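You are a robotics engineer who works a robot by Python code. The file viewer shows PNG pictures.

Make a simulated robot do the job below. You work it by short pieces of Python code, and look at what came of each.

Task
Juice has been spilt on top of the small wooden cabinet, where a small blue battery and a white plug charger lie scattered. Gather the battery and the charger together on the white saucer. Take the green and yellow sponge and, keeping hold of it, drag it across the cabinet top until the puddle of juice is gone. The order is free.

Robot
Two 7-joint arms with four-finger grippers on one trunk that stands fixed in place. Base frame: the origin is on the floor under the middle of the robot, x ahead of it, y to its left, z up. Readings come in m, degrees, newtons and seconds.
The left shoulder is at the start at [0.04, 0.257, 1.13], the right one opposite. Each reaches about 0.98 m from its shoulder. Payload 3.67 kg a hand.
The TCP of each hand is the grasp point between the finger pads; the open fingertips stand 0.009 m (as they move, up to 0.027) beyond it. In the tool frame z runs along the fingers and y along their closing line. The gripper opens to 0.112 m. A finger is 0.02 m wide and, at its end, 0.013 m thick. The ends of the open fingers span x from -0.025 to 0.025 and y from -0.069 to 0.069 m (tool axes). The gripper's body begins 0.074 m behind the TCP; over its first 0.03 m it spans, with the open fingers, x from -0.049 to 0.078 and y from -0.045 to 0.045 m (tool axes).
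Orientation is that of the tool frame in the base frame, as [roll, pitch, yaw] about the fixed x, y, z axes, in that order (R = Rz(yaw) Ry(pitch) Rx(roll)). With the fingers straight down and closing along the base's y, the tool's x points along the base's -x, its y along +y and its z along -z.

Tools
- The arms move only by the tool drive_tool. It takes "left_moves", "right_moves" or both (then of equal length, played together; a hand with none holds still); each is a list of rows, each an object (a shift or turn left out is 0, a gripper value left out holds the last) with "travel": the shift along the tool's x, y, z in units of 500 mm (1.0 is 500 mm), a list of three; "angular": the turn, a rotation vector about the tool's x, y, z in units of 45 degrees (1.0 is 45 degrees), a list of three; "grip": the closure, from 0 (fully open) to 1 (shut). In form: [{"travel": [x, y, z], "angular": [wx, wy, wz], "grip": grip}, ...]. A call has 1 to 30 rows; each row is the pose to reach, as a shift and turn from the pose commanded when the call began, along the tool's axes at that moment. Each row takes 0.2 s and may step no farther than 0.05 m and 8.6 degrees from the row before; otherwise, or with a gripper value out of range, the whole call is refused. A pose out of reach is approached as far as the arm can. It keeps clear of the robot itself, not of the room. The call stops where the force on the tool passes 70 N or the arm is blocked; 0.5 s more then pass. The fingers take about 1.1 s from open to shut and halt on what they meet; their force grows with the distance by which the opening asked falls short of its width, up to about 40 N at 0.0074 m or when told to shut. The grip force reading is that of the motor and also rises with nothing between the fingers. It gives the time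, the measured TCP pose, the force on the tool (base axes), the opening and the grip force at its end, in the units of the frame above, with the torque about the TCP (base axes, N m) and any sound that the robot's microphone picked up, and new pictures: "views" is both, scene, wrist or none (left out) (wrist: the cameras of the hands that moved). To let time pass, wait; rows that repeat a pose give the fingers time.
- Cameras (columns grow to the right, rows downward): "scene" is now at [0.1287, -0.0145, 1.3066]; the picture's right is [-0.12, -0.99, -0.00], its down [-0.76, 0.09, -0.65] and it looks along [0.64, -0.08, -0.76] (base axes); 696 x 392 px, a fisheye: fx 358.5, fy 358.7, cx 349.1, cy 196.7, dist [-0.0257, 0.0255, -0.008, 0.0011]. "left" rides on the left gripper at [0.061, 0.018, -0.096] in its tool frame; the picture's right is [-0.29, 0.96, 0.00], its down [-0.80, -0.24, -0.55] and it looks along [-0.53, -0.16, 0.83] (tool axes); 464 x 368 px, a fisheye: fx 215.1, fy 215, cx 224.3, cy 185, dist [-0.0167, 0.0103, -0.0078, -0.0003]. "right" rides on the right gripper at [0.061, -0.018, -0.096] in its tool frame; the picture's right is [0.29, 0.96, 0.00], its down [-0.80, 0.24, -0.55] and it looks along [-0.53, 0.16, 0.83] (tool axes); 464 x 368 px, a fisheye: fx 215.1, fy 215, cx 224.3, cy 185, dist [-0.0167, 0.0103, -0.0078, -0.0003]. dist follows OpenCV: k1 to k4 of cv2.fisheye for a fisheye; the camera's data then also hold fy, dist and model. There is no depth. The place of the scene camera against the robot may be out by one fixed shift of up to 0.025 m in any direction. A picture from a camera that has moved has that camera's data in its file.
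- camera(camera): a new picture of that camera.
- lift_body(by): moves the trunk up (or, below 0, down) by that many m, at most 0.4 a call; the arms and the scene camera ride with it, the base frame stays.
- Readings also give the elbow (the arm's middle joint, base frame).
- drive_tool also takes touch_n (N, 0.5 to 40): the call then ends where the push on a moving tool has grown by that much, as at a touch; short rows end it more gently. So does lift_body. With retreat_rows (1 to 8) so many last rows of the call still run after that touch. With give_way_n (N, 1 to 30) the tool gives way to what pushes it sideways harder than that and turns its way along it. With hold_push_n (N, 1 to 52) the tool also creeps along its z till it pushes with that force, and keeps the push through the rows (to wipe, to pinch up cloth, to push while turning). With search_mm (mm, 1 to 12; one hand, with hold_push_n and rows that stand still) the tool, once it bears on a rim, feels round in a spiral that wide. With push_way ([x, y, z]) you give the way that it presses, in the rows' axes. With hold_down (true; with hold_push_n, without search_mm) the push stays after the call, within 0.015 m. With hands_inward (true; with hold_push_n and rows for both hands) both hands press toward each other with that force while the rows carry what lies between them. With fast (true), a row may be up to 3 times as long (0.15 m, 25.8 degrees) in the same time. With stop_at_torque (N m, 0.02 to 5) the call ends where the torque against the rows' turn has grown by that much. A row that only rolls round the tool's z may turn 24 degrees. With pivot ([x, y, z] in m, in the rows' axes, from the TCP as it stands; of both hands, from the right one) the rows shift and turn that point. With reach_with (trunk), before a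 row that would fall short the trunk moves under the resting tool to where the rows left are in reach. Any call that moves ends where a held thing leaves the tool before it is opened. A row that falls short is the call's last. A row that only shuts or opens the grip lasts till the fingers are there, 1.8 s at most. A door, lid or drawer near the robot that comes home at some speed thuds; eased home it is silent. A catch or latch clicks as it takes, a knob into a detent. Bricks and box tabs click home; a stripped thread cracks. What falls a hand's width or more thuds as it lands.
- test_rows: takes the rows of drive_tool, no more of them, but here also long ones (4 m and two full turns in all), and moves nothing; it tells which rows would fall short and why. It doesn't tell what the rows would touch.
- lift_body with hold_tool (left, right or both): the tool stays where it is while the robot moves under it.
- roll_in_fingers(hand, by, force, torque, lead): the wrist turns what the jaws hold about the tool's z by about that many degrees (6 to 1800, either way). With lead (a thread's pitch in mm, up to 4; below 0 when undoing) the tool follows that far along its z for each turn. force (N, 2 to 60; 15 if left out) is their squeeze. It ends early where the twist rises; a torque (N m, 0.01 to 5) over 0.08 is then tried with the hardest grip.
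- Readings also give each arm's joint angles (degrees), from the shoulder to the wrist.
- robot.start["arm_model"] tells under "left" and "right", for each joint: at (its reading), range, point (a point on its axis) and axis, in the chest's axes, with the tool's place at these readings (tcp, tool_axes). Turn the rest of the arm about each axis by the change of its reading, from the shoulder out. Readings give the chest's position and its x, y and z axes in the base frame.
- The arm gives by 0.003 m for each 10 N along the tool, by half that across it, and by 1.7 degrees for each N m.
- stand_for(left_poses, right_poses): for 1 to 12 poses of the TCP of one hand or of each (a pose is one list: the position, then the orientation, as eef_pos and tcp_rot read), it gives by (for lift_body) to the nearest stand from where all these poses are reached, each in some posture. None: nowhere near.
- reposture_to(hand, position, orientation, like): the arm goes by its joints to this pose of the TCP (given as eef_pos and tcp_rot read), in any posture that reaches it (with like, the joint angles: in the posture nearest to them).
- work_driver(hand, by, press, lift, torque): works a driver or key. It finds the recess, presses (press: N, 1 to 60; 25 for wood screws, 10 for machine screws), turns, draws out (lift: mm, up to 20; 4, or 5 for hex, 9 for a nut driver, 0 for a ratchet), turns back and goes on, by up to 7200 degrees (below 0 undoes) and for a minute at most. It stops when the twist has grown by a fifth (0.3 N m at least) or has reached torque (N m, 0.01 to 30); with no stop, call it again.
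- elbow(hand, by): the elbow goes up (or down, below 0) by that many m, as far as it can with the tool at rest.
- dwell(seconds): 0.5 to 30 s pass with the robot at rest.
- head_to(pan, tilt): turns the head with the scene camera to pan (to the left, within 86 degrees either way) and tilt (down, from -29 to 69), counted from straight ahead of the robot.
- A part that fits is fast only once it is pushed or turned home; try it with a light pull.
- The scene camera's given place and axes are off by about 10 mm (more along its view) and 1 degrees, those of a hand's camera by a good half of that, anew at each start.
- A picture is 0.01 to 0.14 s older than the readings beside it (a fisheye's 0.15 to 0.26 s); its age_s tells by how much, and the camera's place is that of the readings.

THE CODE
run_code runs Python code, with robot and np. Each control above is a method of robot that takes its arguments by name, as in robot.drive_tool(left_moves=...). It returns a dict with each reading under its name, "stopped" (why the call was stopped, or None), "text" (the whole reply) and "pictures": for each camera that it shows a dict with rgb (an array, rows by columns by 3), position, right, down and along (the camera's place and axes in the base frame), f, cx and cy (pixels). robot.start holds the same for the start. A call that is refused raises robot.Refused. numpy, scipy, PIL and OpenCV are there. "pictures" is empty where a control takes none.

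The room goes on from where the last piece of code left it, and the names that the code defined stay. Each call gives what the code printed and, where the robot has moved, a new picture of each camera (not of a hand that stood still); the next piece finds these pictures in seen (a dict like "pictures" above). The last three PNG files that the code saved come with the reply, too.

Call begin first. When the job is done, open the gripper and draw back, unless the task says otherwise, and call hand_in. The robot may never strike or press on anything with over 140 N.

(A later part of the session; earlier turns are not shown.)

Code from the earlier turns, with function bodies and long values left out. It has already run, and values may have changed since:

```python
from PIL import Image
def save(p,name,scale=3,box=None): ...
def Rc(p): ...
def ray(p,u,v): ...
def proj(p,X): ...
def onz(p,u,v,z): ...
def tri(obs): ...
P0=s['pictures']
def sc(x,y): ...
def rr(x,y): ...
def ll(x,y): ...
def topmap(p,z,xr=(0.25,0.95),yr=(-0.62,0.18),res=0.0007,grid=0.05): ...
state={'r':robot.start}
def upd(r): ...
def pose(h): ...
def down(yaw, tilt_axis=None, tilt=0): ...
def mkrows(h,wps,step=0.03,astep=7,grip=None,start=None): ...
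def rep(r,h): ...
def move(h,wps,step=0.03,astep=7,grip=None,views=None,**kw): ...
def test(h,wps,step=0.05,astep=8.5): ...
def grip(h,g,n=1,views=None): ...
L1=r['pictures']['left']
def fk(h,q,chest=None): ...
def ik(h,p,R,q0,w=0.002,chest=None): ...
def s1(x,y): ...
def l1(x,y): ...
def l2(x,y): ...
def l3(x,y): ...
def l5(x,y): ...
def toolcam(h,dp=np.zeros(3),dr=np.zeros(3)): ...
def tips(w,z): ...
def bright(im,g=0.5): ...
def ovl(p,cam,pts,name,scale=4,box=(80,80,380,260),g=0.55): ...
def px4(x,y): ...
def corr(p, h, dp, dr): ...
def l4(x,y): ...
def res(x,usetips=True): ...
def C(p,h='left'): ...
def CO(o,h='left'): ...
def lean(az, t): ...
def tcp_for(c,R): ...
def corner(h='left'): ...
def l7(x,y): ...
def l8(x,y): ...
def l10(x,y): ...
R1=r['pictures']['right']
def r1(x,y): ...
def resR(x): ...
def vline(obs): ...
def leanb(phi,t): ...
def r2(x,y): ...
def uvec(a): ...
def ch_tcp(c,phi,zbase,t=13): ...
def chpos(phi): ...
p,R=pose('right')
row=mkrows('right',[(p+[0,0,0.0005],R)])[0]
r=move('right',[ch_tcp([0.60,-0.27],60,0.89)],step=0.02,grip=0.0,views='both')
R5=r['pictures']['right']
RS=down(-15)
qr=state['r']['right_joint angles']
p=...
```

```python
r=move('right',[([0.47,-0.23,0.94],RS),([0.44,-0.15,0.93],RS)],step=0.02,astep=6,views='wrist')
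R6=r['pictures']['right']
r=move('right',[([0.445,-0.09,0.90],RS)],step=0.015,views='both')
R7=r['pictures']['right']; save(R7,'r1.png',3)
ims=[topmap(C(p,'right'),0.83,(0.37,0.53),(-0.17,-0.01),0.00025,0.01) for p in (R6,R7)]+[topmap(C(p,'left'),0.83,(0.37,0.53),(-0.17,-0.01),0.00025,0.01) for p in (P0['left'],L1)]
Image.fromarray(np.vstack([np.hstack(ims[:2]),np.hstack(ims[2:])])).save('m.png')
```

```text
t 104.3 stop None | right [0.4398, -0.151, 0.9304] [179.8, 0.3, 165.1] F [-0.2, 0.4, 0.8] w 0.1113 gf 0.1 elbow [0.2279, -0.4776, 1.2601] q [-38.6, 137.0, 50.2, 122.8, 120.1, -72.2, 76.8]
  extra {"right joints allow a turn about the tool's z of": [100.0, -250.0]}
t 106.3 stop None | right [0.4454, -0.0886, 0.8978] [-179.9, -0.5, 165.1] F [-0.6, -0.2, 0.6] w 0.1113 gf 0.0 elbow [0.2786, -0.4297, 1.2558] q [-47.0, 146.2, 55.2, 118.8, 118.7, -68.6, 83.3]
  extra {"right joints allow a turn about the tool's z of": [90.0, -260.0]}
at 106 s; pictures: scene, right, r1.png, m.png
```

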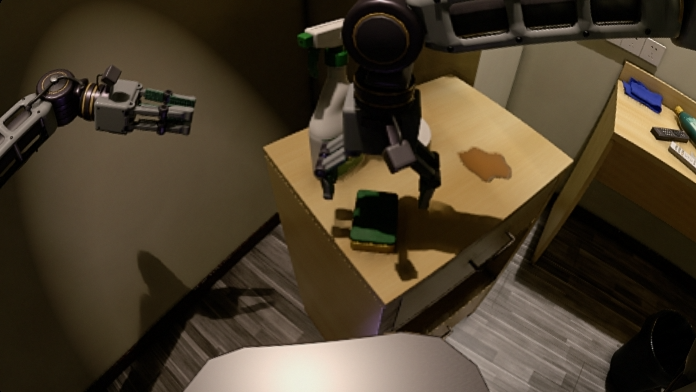

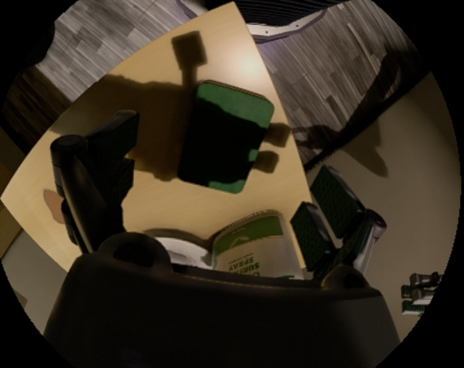

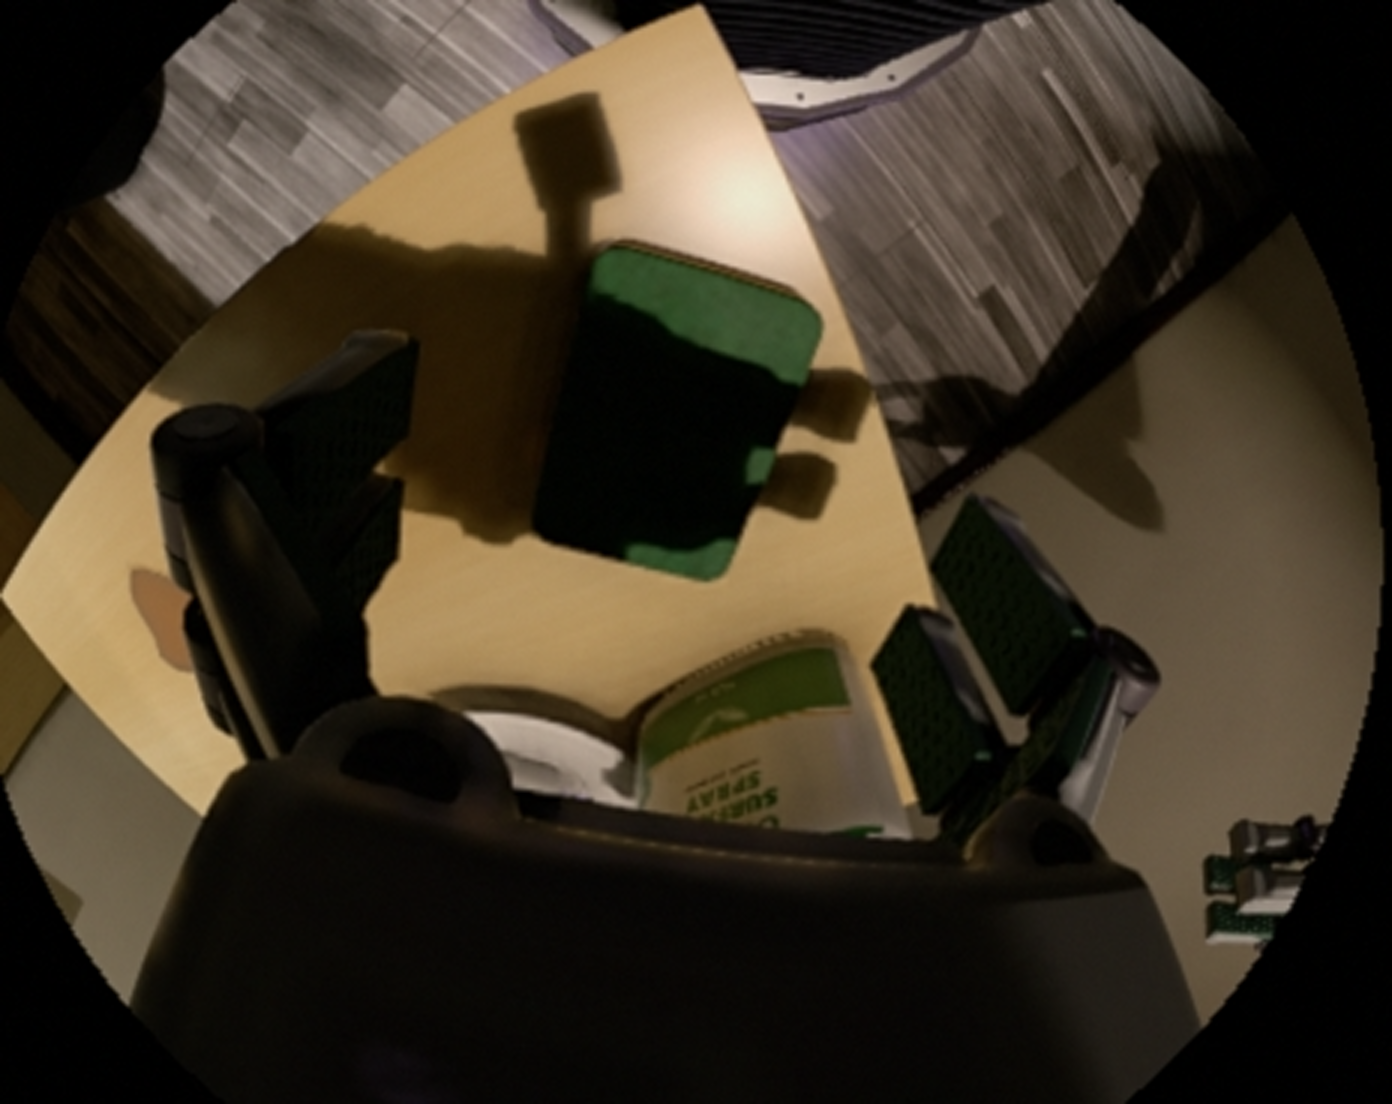

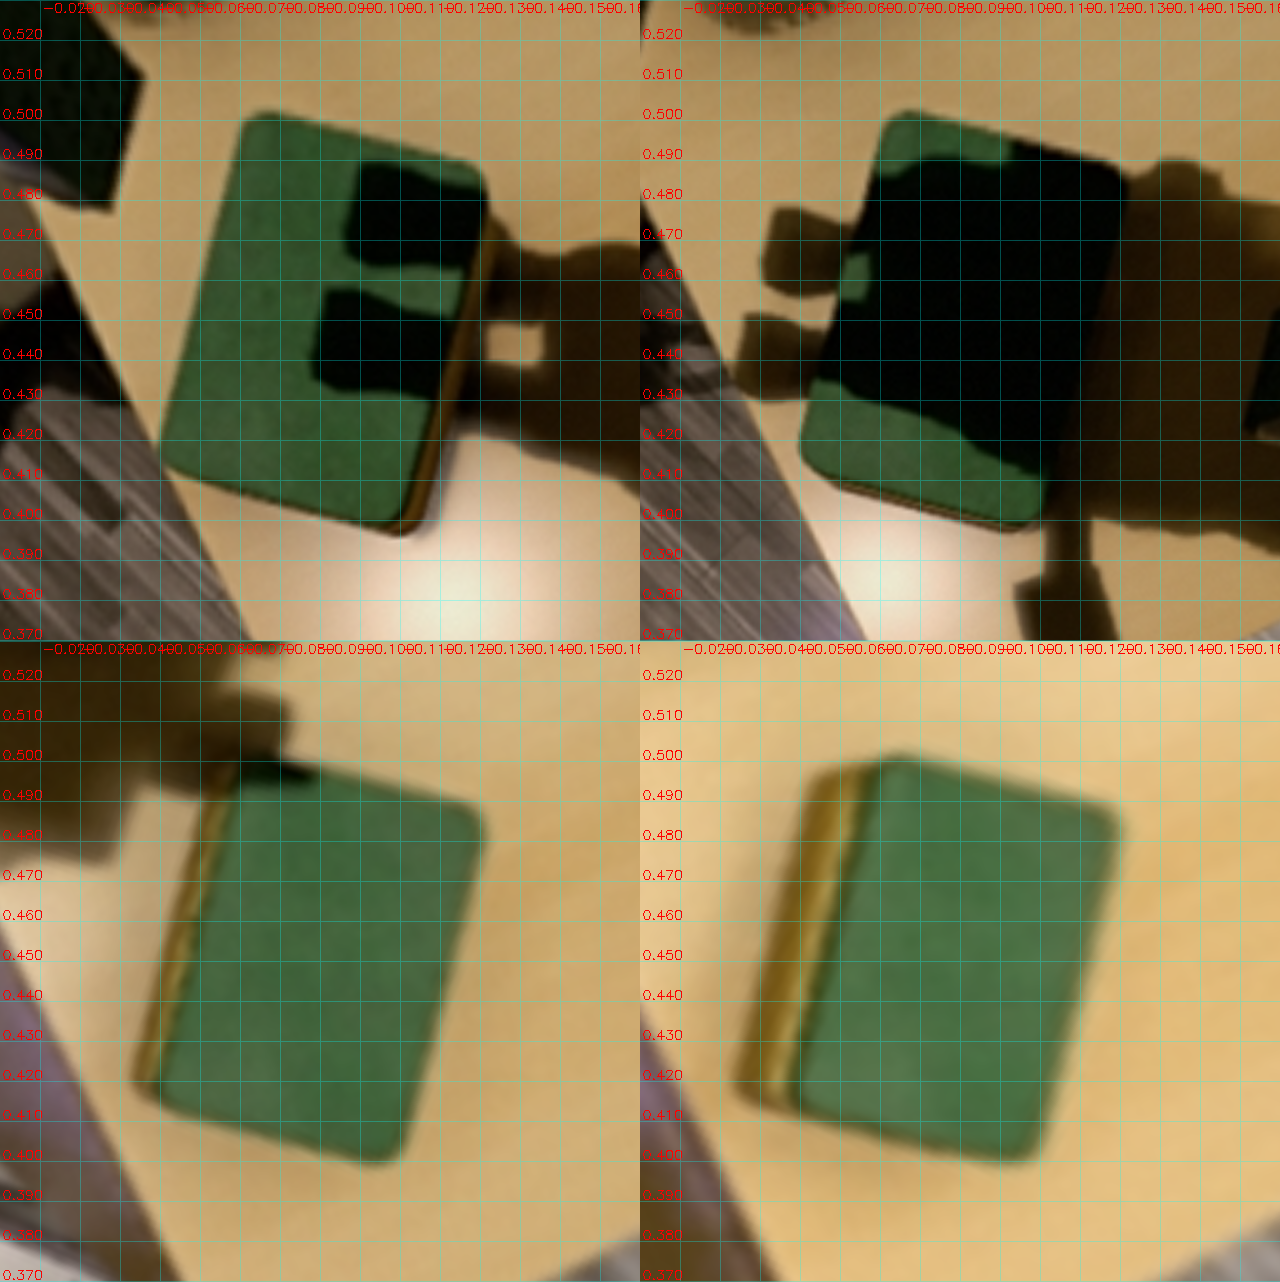

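```python
RS=down(-14.4); SP=np.array([0.450,-0.091,0.832])
r=move('right',[(SP+[0,0,0.03],RS),(SP,RS)],step=0.008,grip=0.15,touch_n=4)
r=upd(robot.drive_tool(right_moves=[{'grip':x} for x in (0.25,0.33,0.39,0.43,0.47,0.50,0.50)],views='both')); rep(r,'right')
SPG=pose('right')
save(bright(r['pictures']['right']['rgb'],0.6),'r1.png',3); save(bright(r['pictures']['scene']['rgb'],0.7),'s3.png',6,(290,130,460,290))
save(robot.camera(camera='left')['pictures']['left'],'l3.png',8,(270,0,390,110))
```

```text
t 109.4 stop None | right [0.4502, -0.0912, 0.833] [-179.9, 0.1, 165.6] F [0.4, -0.1, -0.6] w 0.0957 gf 0.1 elbow [0.3007, -0.4289, 1.2239] q [-54.3, 146.6, 53.4, 119.5, 109.8, -64.0, 86.5]
  extra {"right joints allow a turn about the tool's z of": [80.0, -260.0]}
t 111.9 stop None | right [0.4494, -0.091, 0.8334] [-180.0, 0.4, 165.5] F [0.5, -0.2, 3.0] w 0.0559 gf 7.0 elbow [0.3003, -0.4301, 1.2209] q [-54.1, 146.5, 53.4, 119.6, 109.8, -64.0, 86.6]
  extra {"right joints allow a turn about the tool's z of": [80.0, -260.0]}
at 112 s; pictures: scene, right, r1.png, s3.png, l3.png
```

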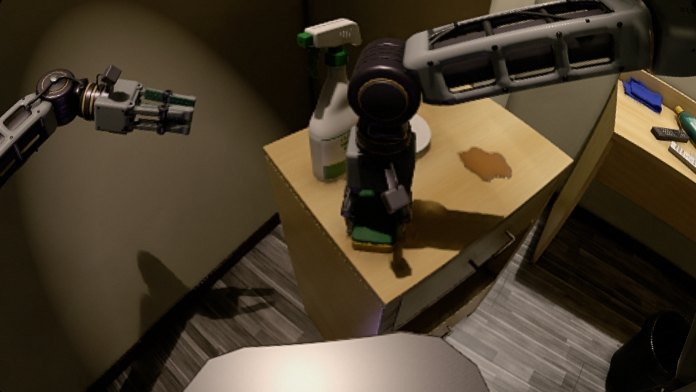

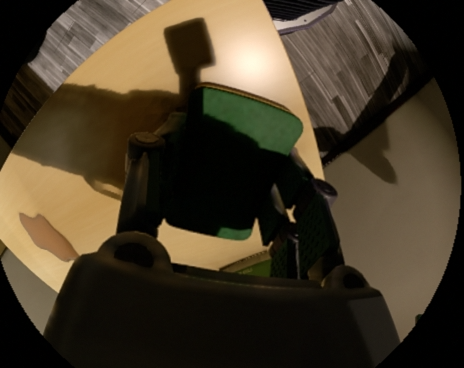

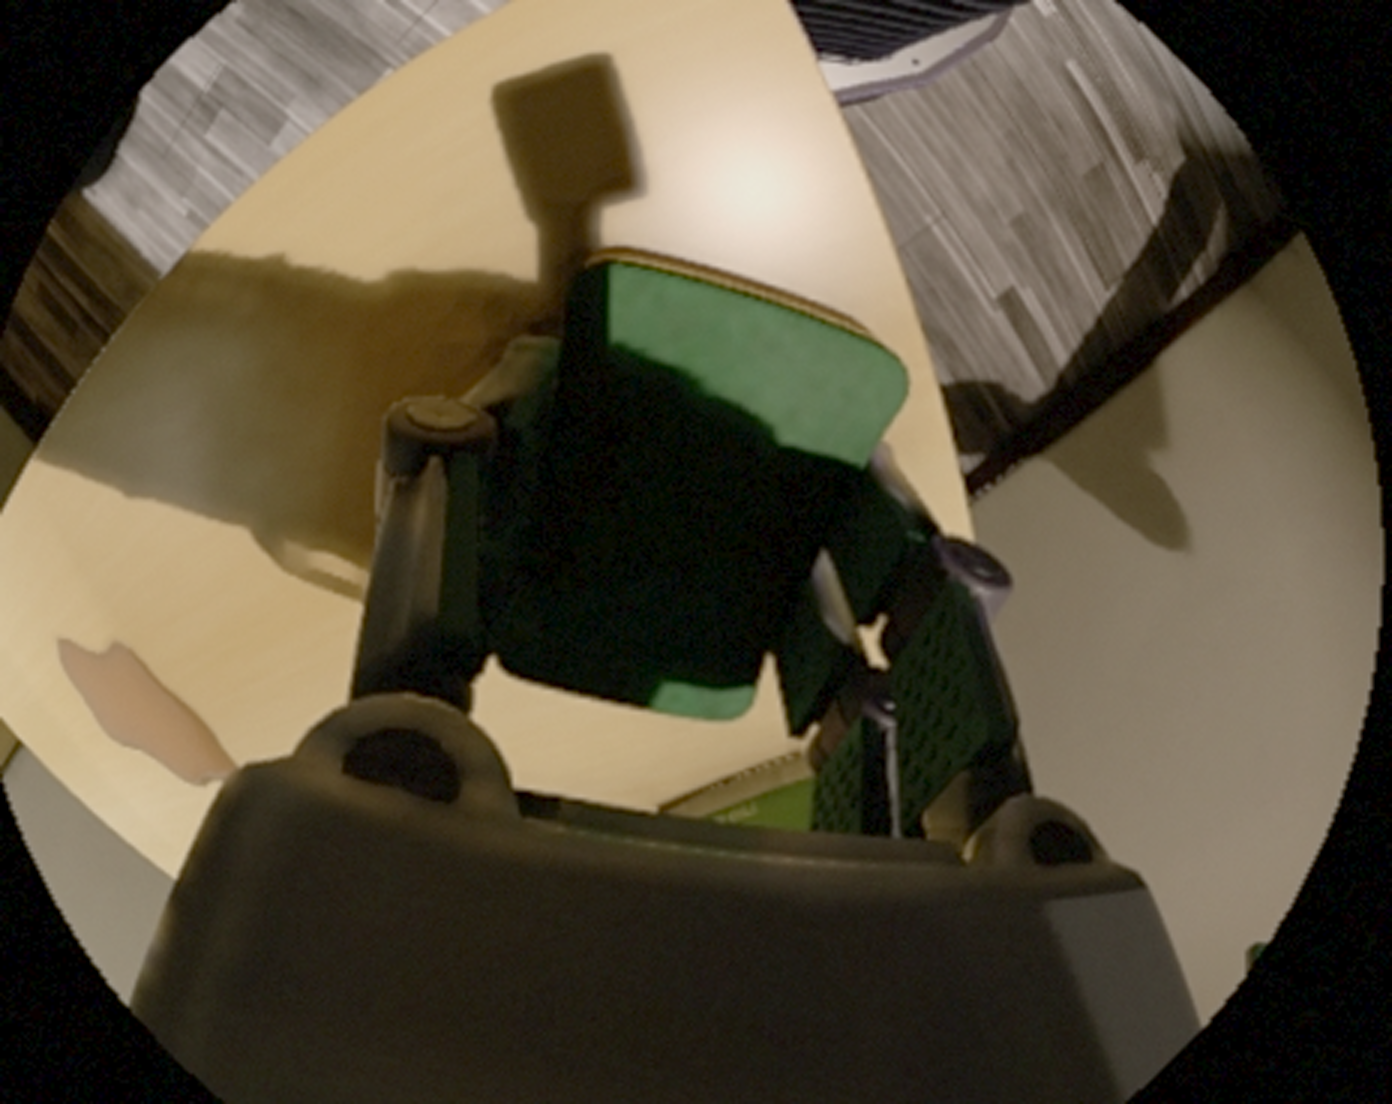

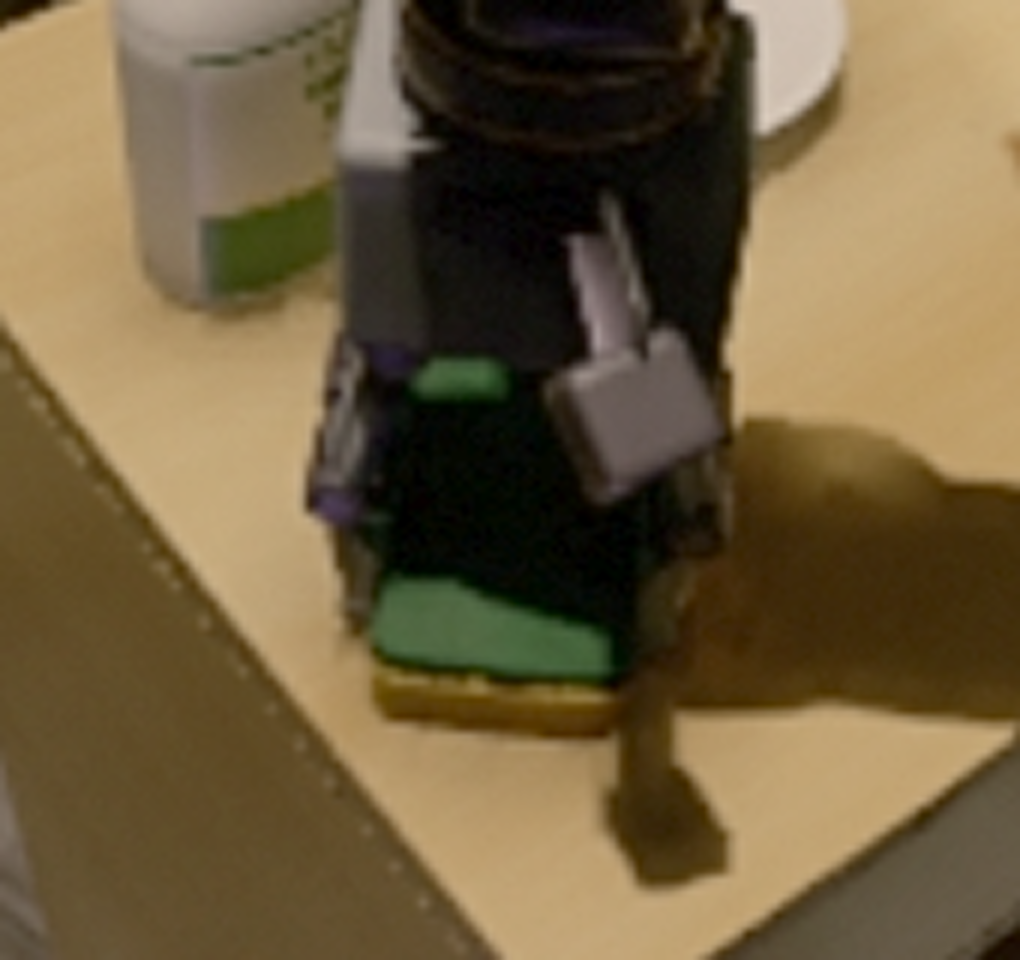

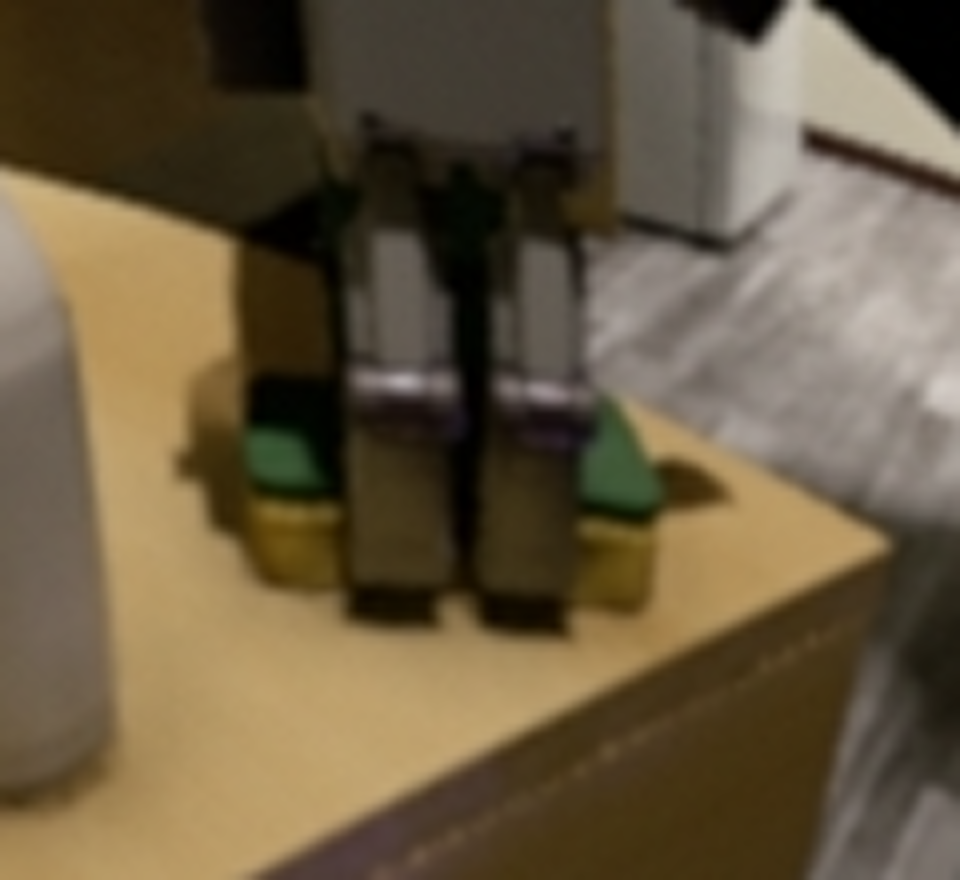

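```python
p,R=pose('right')
row=mkrows('right',[(p+[0,0,0.001],R)])[0]
r=upd(robot.drive_tool(right_moves=[dict(row,grip=x) for x in (0.54,0.58,0.61,0.61)])); rep(r,'right')
r=move('right',[(SP+[0,0,0.035],RS)],step=0.008,views='wrist')
save(bright(r['pictures']['right']['rgb'],0.6),'r1.png',2)
save(robot.camera(camera='left')['pictures']['left'],'l3.png',8,(270,0,390,110))
# puddle outline from earlier top views
im=topmap(C(R1,'right'),0.80,(0.40,0.76),(-0.56,-0.18),0.0004,0.02); Image.fromarray(im).save('m.png')
```

```text
t 112.8 stop None | right [0.4493, -0.0912, 0.8351] [179.9, 0.3, 165.4] F [0.3, -0.2, 2.0] w 0.0452 gf 10.1 elbow [0.3022, -0.4273, 1.2211] q [-54.0, 146.5, 53.4, 119.6, 110.0, -64.1, 86.5]
  extra {"right joints allow a turn about the tool's z of": [80.0, -260.0]}
t 114.2 stop None | right [0.4507, -0.0916, 0.8644] [-179.9, -0.1, 165.4] F [0.1, -0.4, -0.2] w 0.0452 gf 9.7 elbow [0.291, -0.4331, 1.2315] q [-51.6, 145.7, 55.3, 118.8, 113.8, -67.3, 84.6]
  extra {"right joints allow a turn about the tool's z of": [80.0, -260.0]}
at 114 s; pictures: scene, right, r1.png, l3.png, m.png
```

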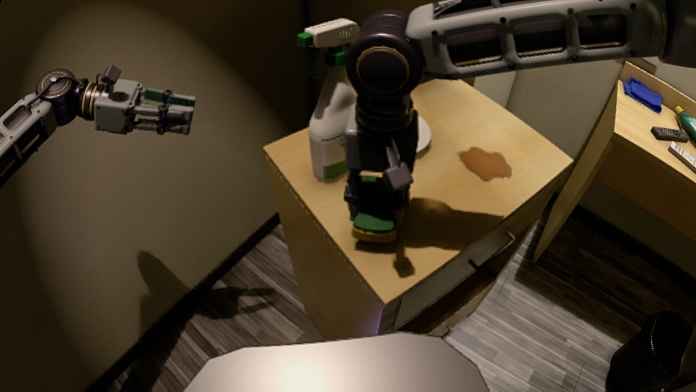

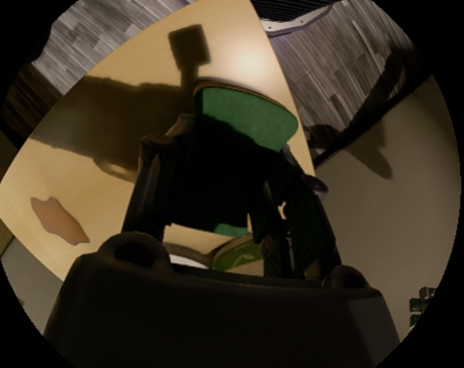

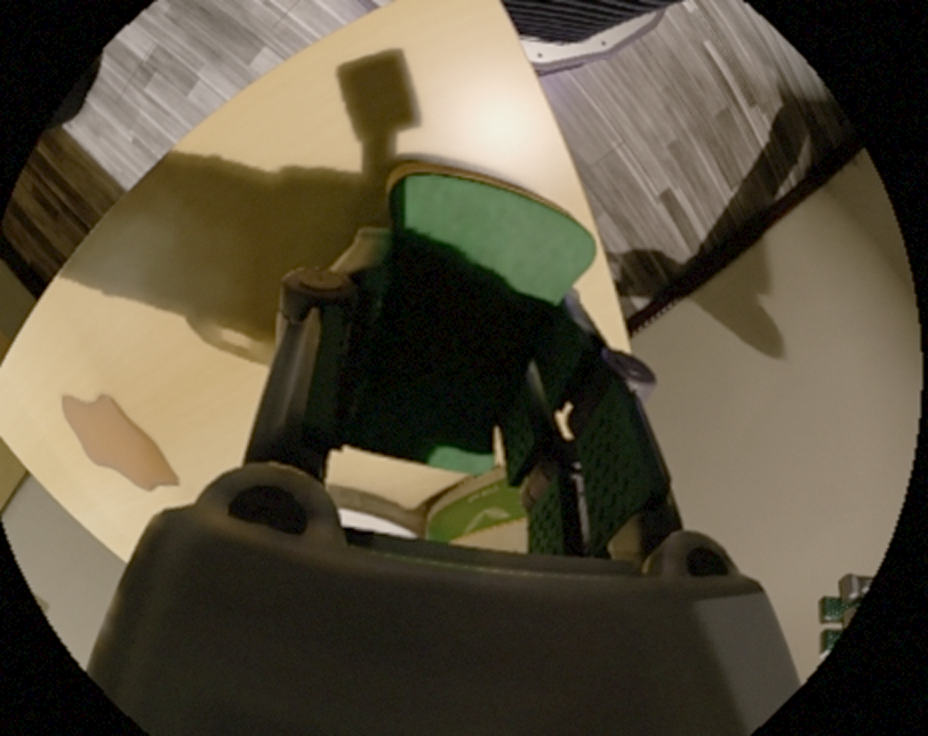

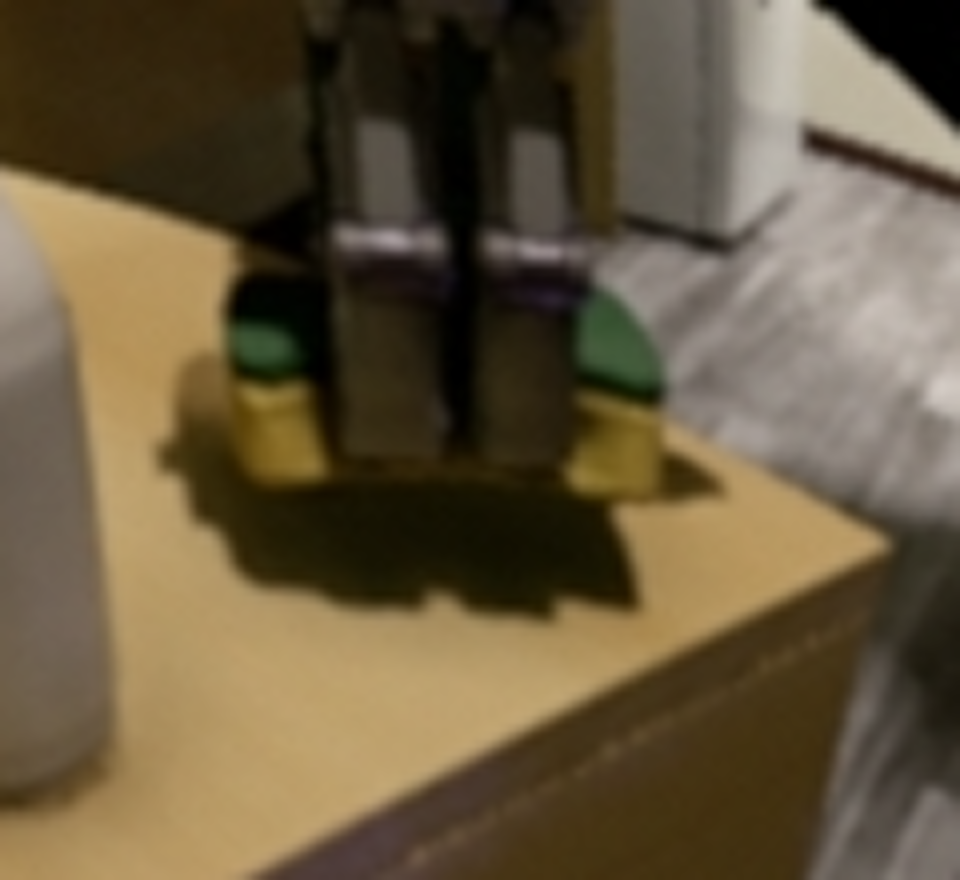

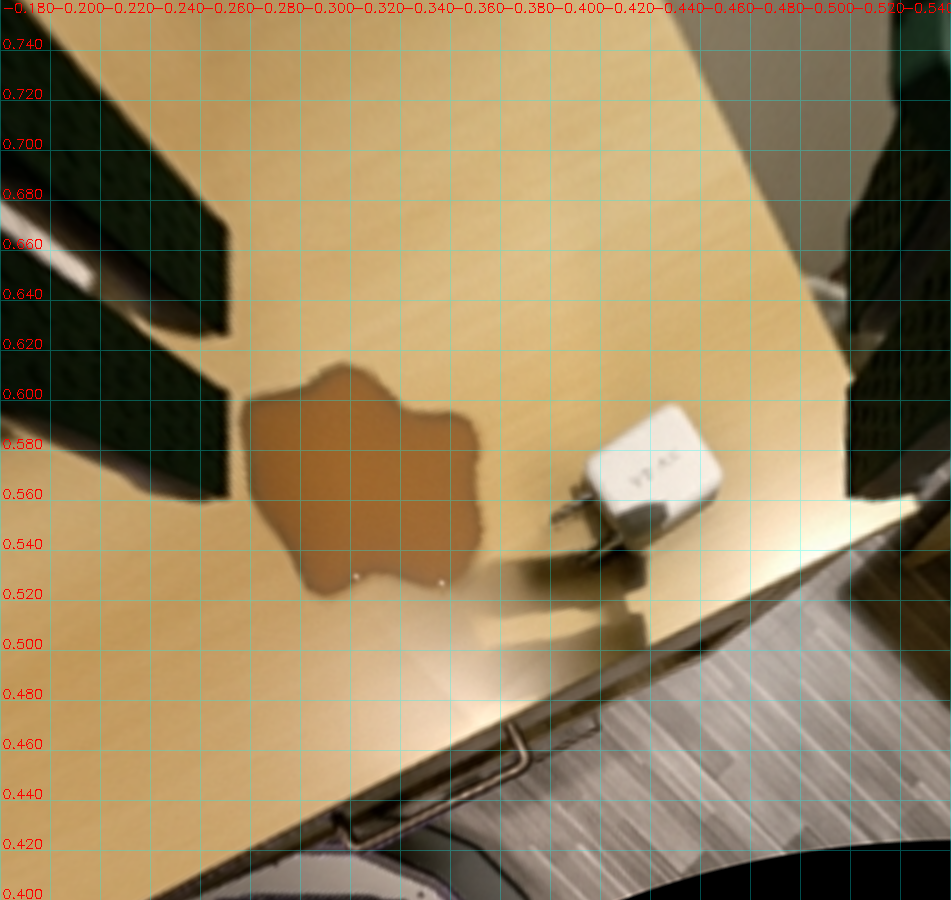

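```python
RW=down(27); PC=np.array([0.567,-0.325,0]); ea=uvec(-63); ep=uvec(27)
def wp(a,b,z): return PC+ea*a+ep*b+[0,0,z]
test('right',[([0.46,-0.16,0.868],down(0)),(wp(-0.095,0,0.865),RW),(wp(-0.095,0,0.825),RW),(wp(0.1,-0.02,0.825),RW),(wp(0.1,0.02,0.825),RW),(wp(-0.08,0.02,0.825),RW)])
r=move('right',[([0.46,-0.16,0.868],down(0)),(wp(-0.095,0,0.865),RW),(wp(-0.095,0,0.845),RW)],step=0.015,astep=5)
r=move('right',[(wp(-0.095,0,0.826),RW)],step=0.0015,touch_n=4,views='both')
r=upd(robot.dwell(seconds=0.6)); rep(r,'right')
```

```text
every row is in reach
t 117.5 stop None | right [0.5259, -0.2405, 0.8471] [-179.7, -0.1, -152.8] F [-1.0, 0.7, -0.1] w 0.0452 gf 9.8 elbow [0.2489, -0.5084, 1.1888] q [-52.5, 130.3, 47.7, 111.0, 107.9, -71.3, 22.3]
  extra {"right joints allow a turn about the tool's z of": [160.0, -190.0]}
t 120.4 stop stopped in row 12 (right hand): the force on the tool changed by as much as was asked; the commanded pose now lies on the row's line, as far along as the tool got | right [0.5232, -0.2402, 0.8364] [180.0, 0.1, -152.8] F [0.2, 0.1, 3.0] w 0.0452 gf 10.6 elbow [0.2502, -0.5092, 1.1874] q [-53.3, 130.2, 47.1, 111.3, 107.3, -70.0, 22.5]
  extra {"right joints allow a turn about the tool's z of": [160.0, -190.0], 'stopped in row 12 (right hand)': "the force on the tool changed by as much as was asked; the commanded pose now lies on the row's line, as far along as the tool got"}
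t 121.0 stop None | right [0.5231, -0.2401, 0.8364] [-179.9, 0.1, -152.8] F [0.0, 0.4, 2.7] w 0.0452 gf 10.6 elbow [0.2488, -0.5067, 1.1859] q [-53.3, 130.2, 47.1, 111.3, 107.3, -70.0, 22.5]
at 121 s; pictures: scene, right
```

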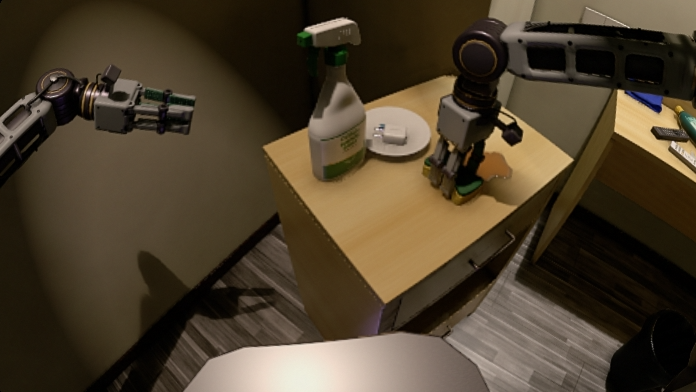

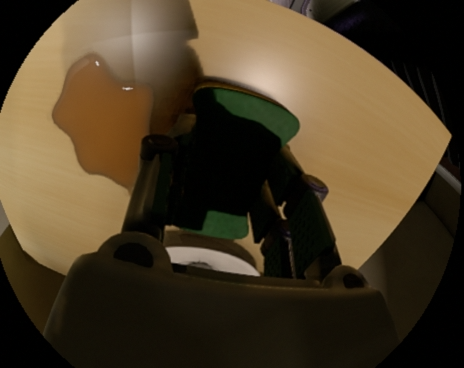

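```python
z=pose('right')[0][2]
r=move('right',[(wp(0.095,0,z),RW)],step=0.007,hold_push_n=5,views='both')
save(bright(r['pictures']['right']['rgb'],0.7),'r1.png',3); save(r['pictures']['scene'],'s3.png',6,(390,80,590,240))
```

```text
t 127.0 stop None | right [0.6096, -0.4079, 0.8336] [179.4, 0.4, -153.2] F [-1.7, 3.6, 5.9] w 0.0452 gf 10.7 elbow [0.2366, -0.5293, 1.1576] q [-56.7, 125.1, 44.0, 88.0, 110.3, -73.4, -4.4]
  extra {"right joints allow a turn about the tool's z of": [190.0, -170.0]}
at 127 s; pictures: scene, right, r1.png, s3.png
```

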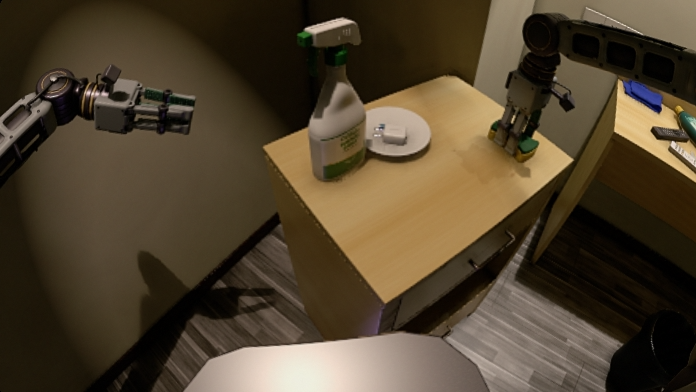

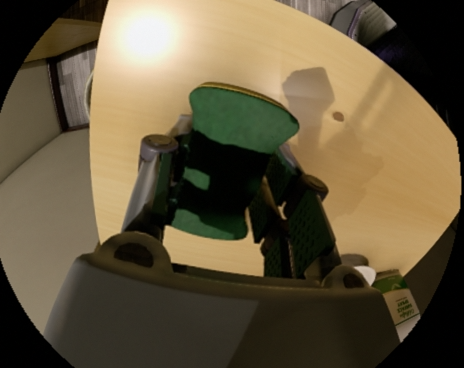

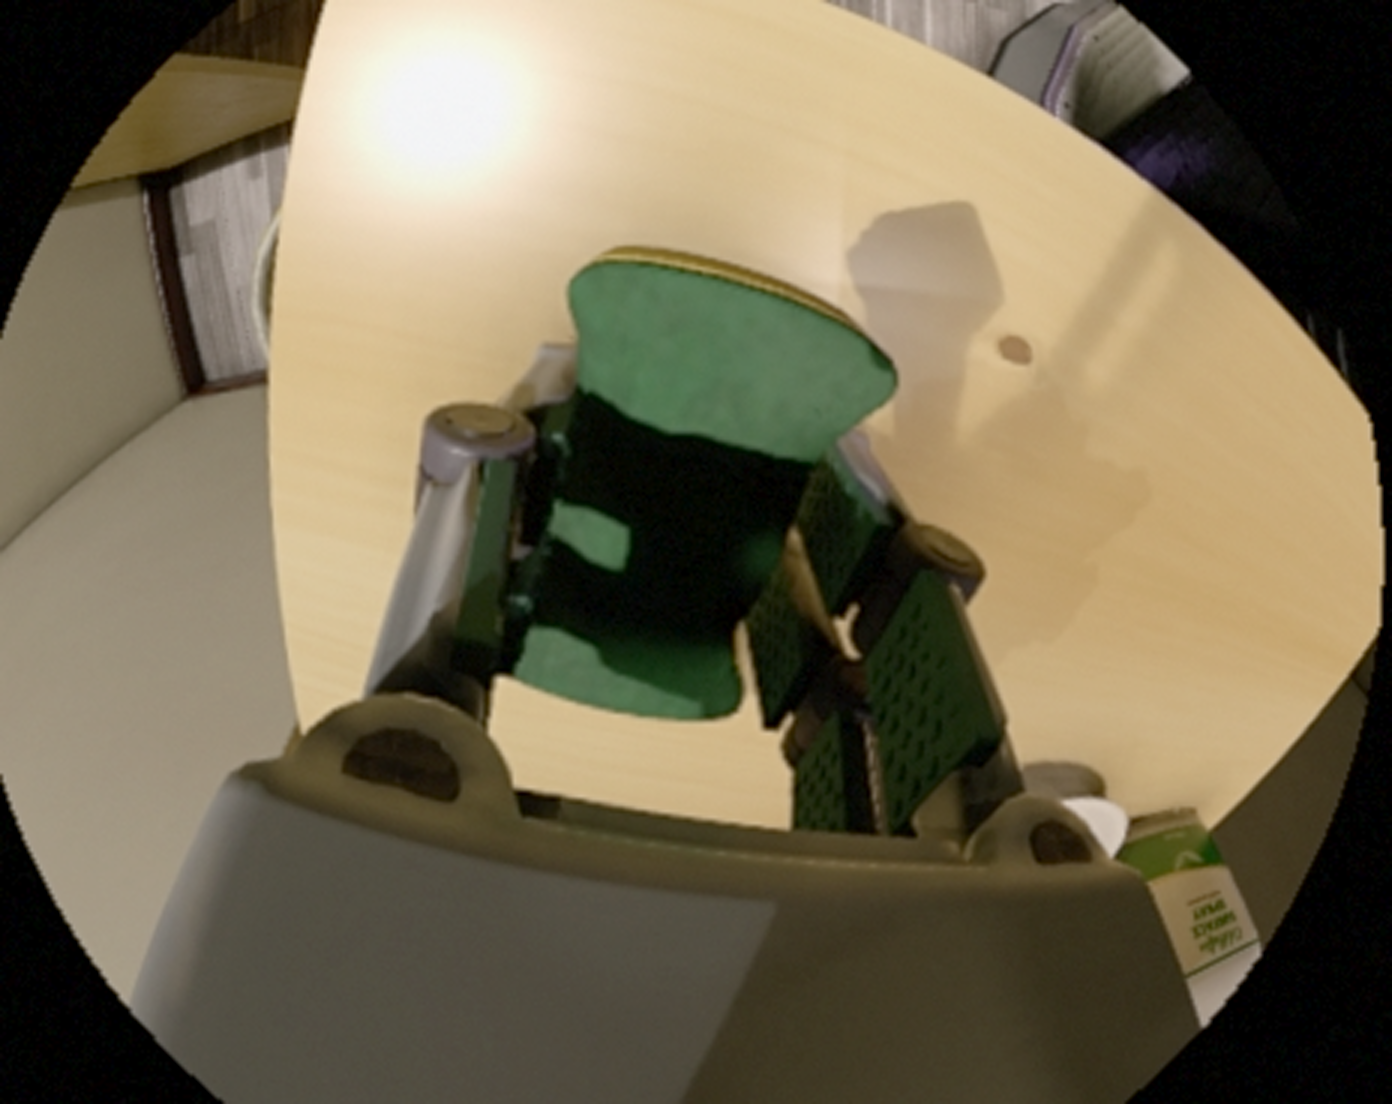

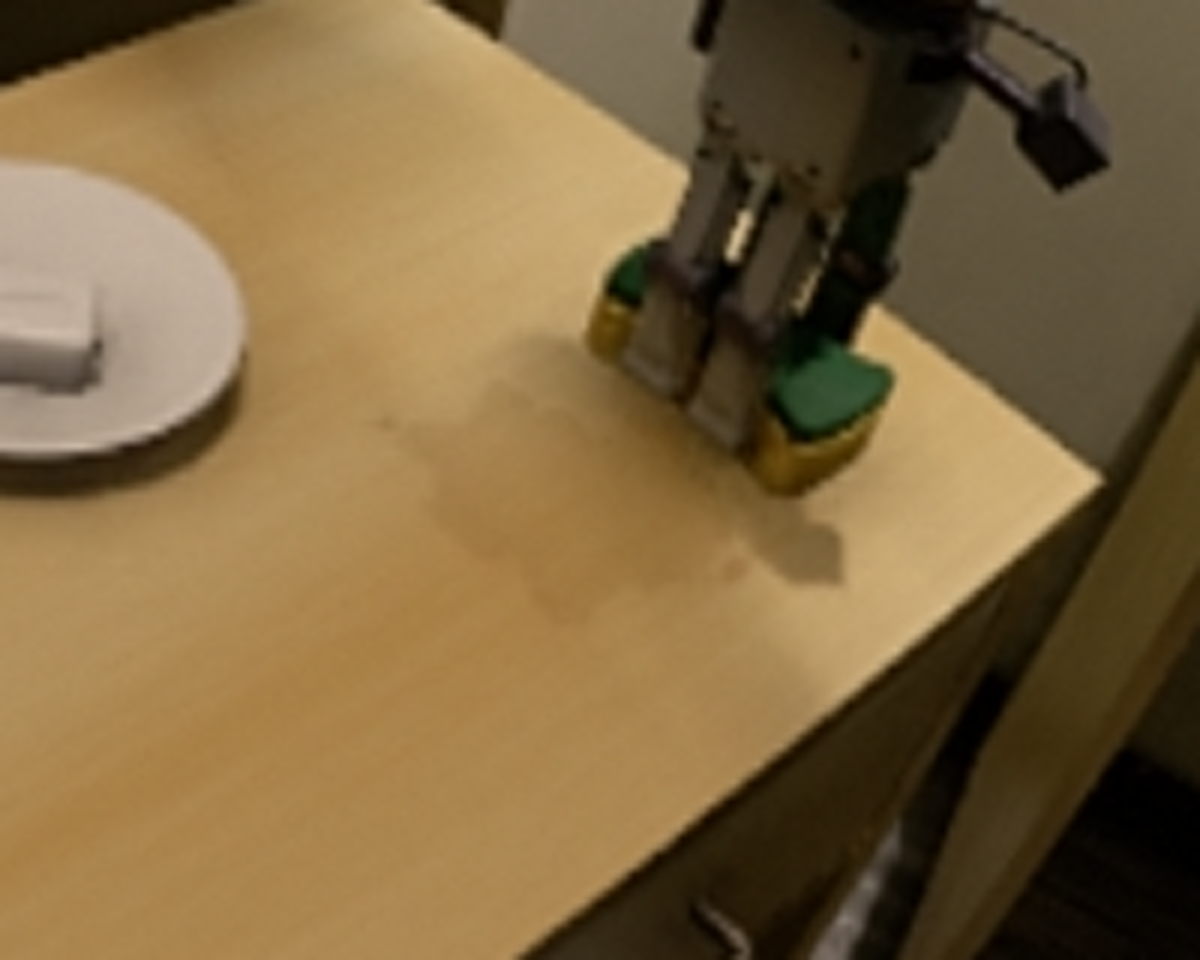

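```python
def stroke(pts,step=0.008,F=5,views=None):
    z=pose('right')[0][2]
    return move('right',[(wp(a,b,z),RW) for a,b in pts],step=step,hold_push_n=F,views=views)
r=stroke([(0.095,-0.025),(-0.09,-0.025)])
r=stroke([(-0.085,0.0),(-0.075,0.02),(0.095,0.024)])
r=stroke([(0.095,0.0),(-0.10,0.0)],views='both')
save(bright(r['pictures']['right']['rgb'],0.9),'r1.png',3); save(r['pictures']['scene'],'s3.png',6,(390,80,590,240))
```

```text
t 133.0 stop None | right [0.5055, -0.2588, 0.8331] [-179.3, 0.1, -153.2] F [1.2, -2.6, 5.7] w 0.0452 gf 10.5 elbow [0.2279, -0.5247, 1.1895] q [-49.2, 127.2, 42.7, 115.1, 106.0, -69.4, 22.6]
  extra {"right joints allow a turn about the tool's z of": [160.0, -190.0]}
t 139.2 stop None | right [0.6297, -0.3947, 0.8325] [179.6, -0.3, -152.5] F [-1.2, 4.0, 5.7] w 0.0452 gf 10.9 elbow [0.2603, -0.5108, 1.1645] q [-58.4, 129.8, 43.8, 83.5, 113.3, -72.9, -5.9]
  extra {"right joints allow a turn about the tool's z of": [190.0, -160.0]}
t 145.4 stop None | right [0.5243, -0.2383, 0.8332] [-179.6, -0.1, -153.0] F [2.0, -2.8, 4.6] w 0.0452 gf 10.6 elbow [0.2527, -0.5021, 1.2009] q [-50.5, 132.8, 43.1, 111.1, 109.4, -67.5, 22.2]
  extra {"right joints allow a turn about the tool's z of": [150.0, -190.0]}
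at 145 s; pictures: scene, right, r1.png, s3.png
```

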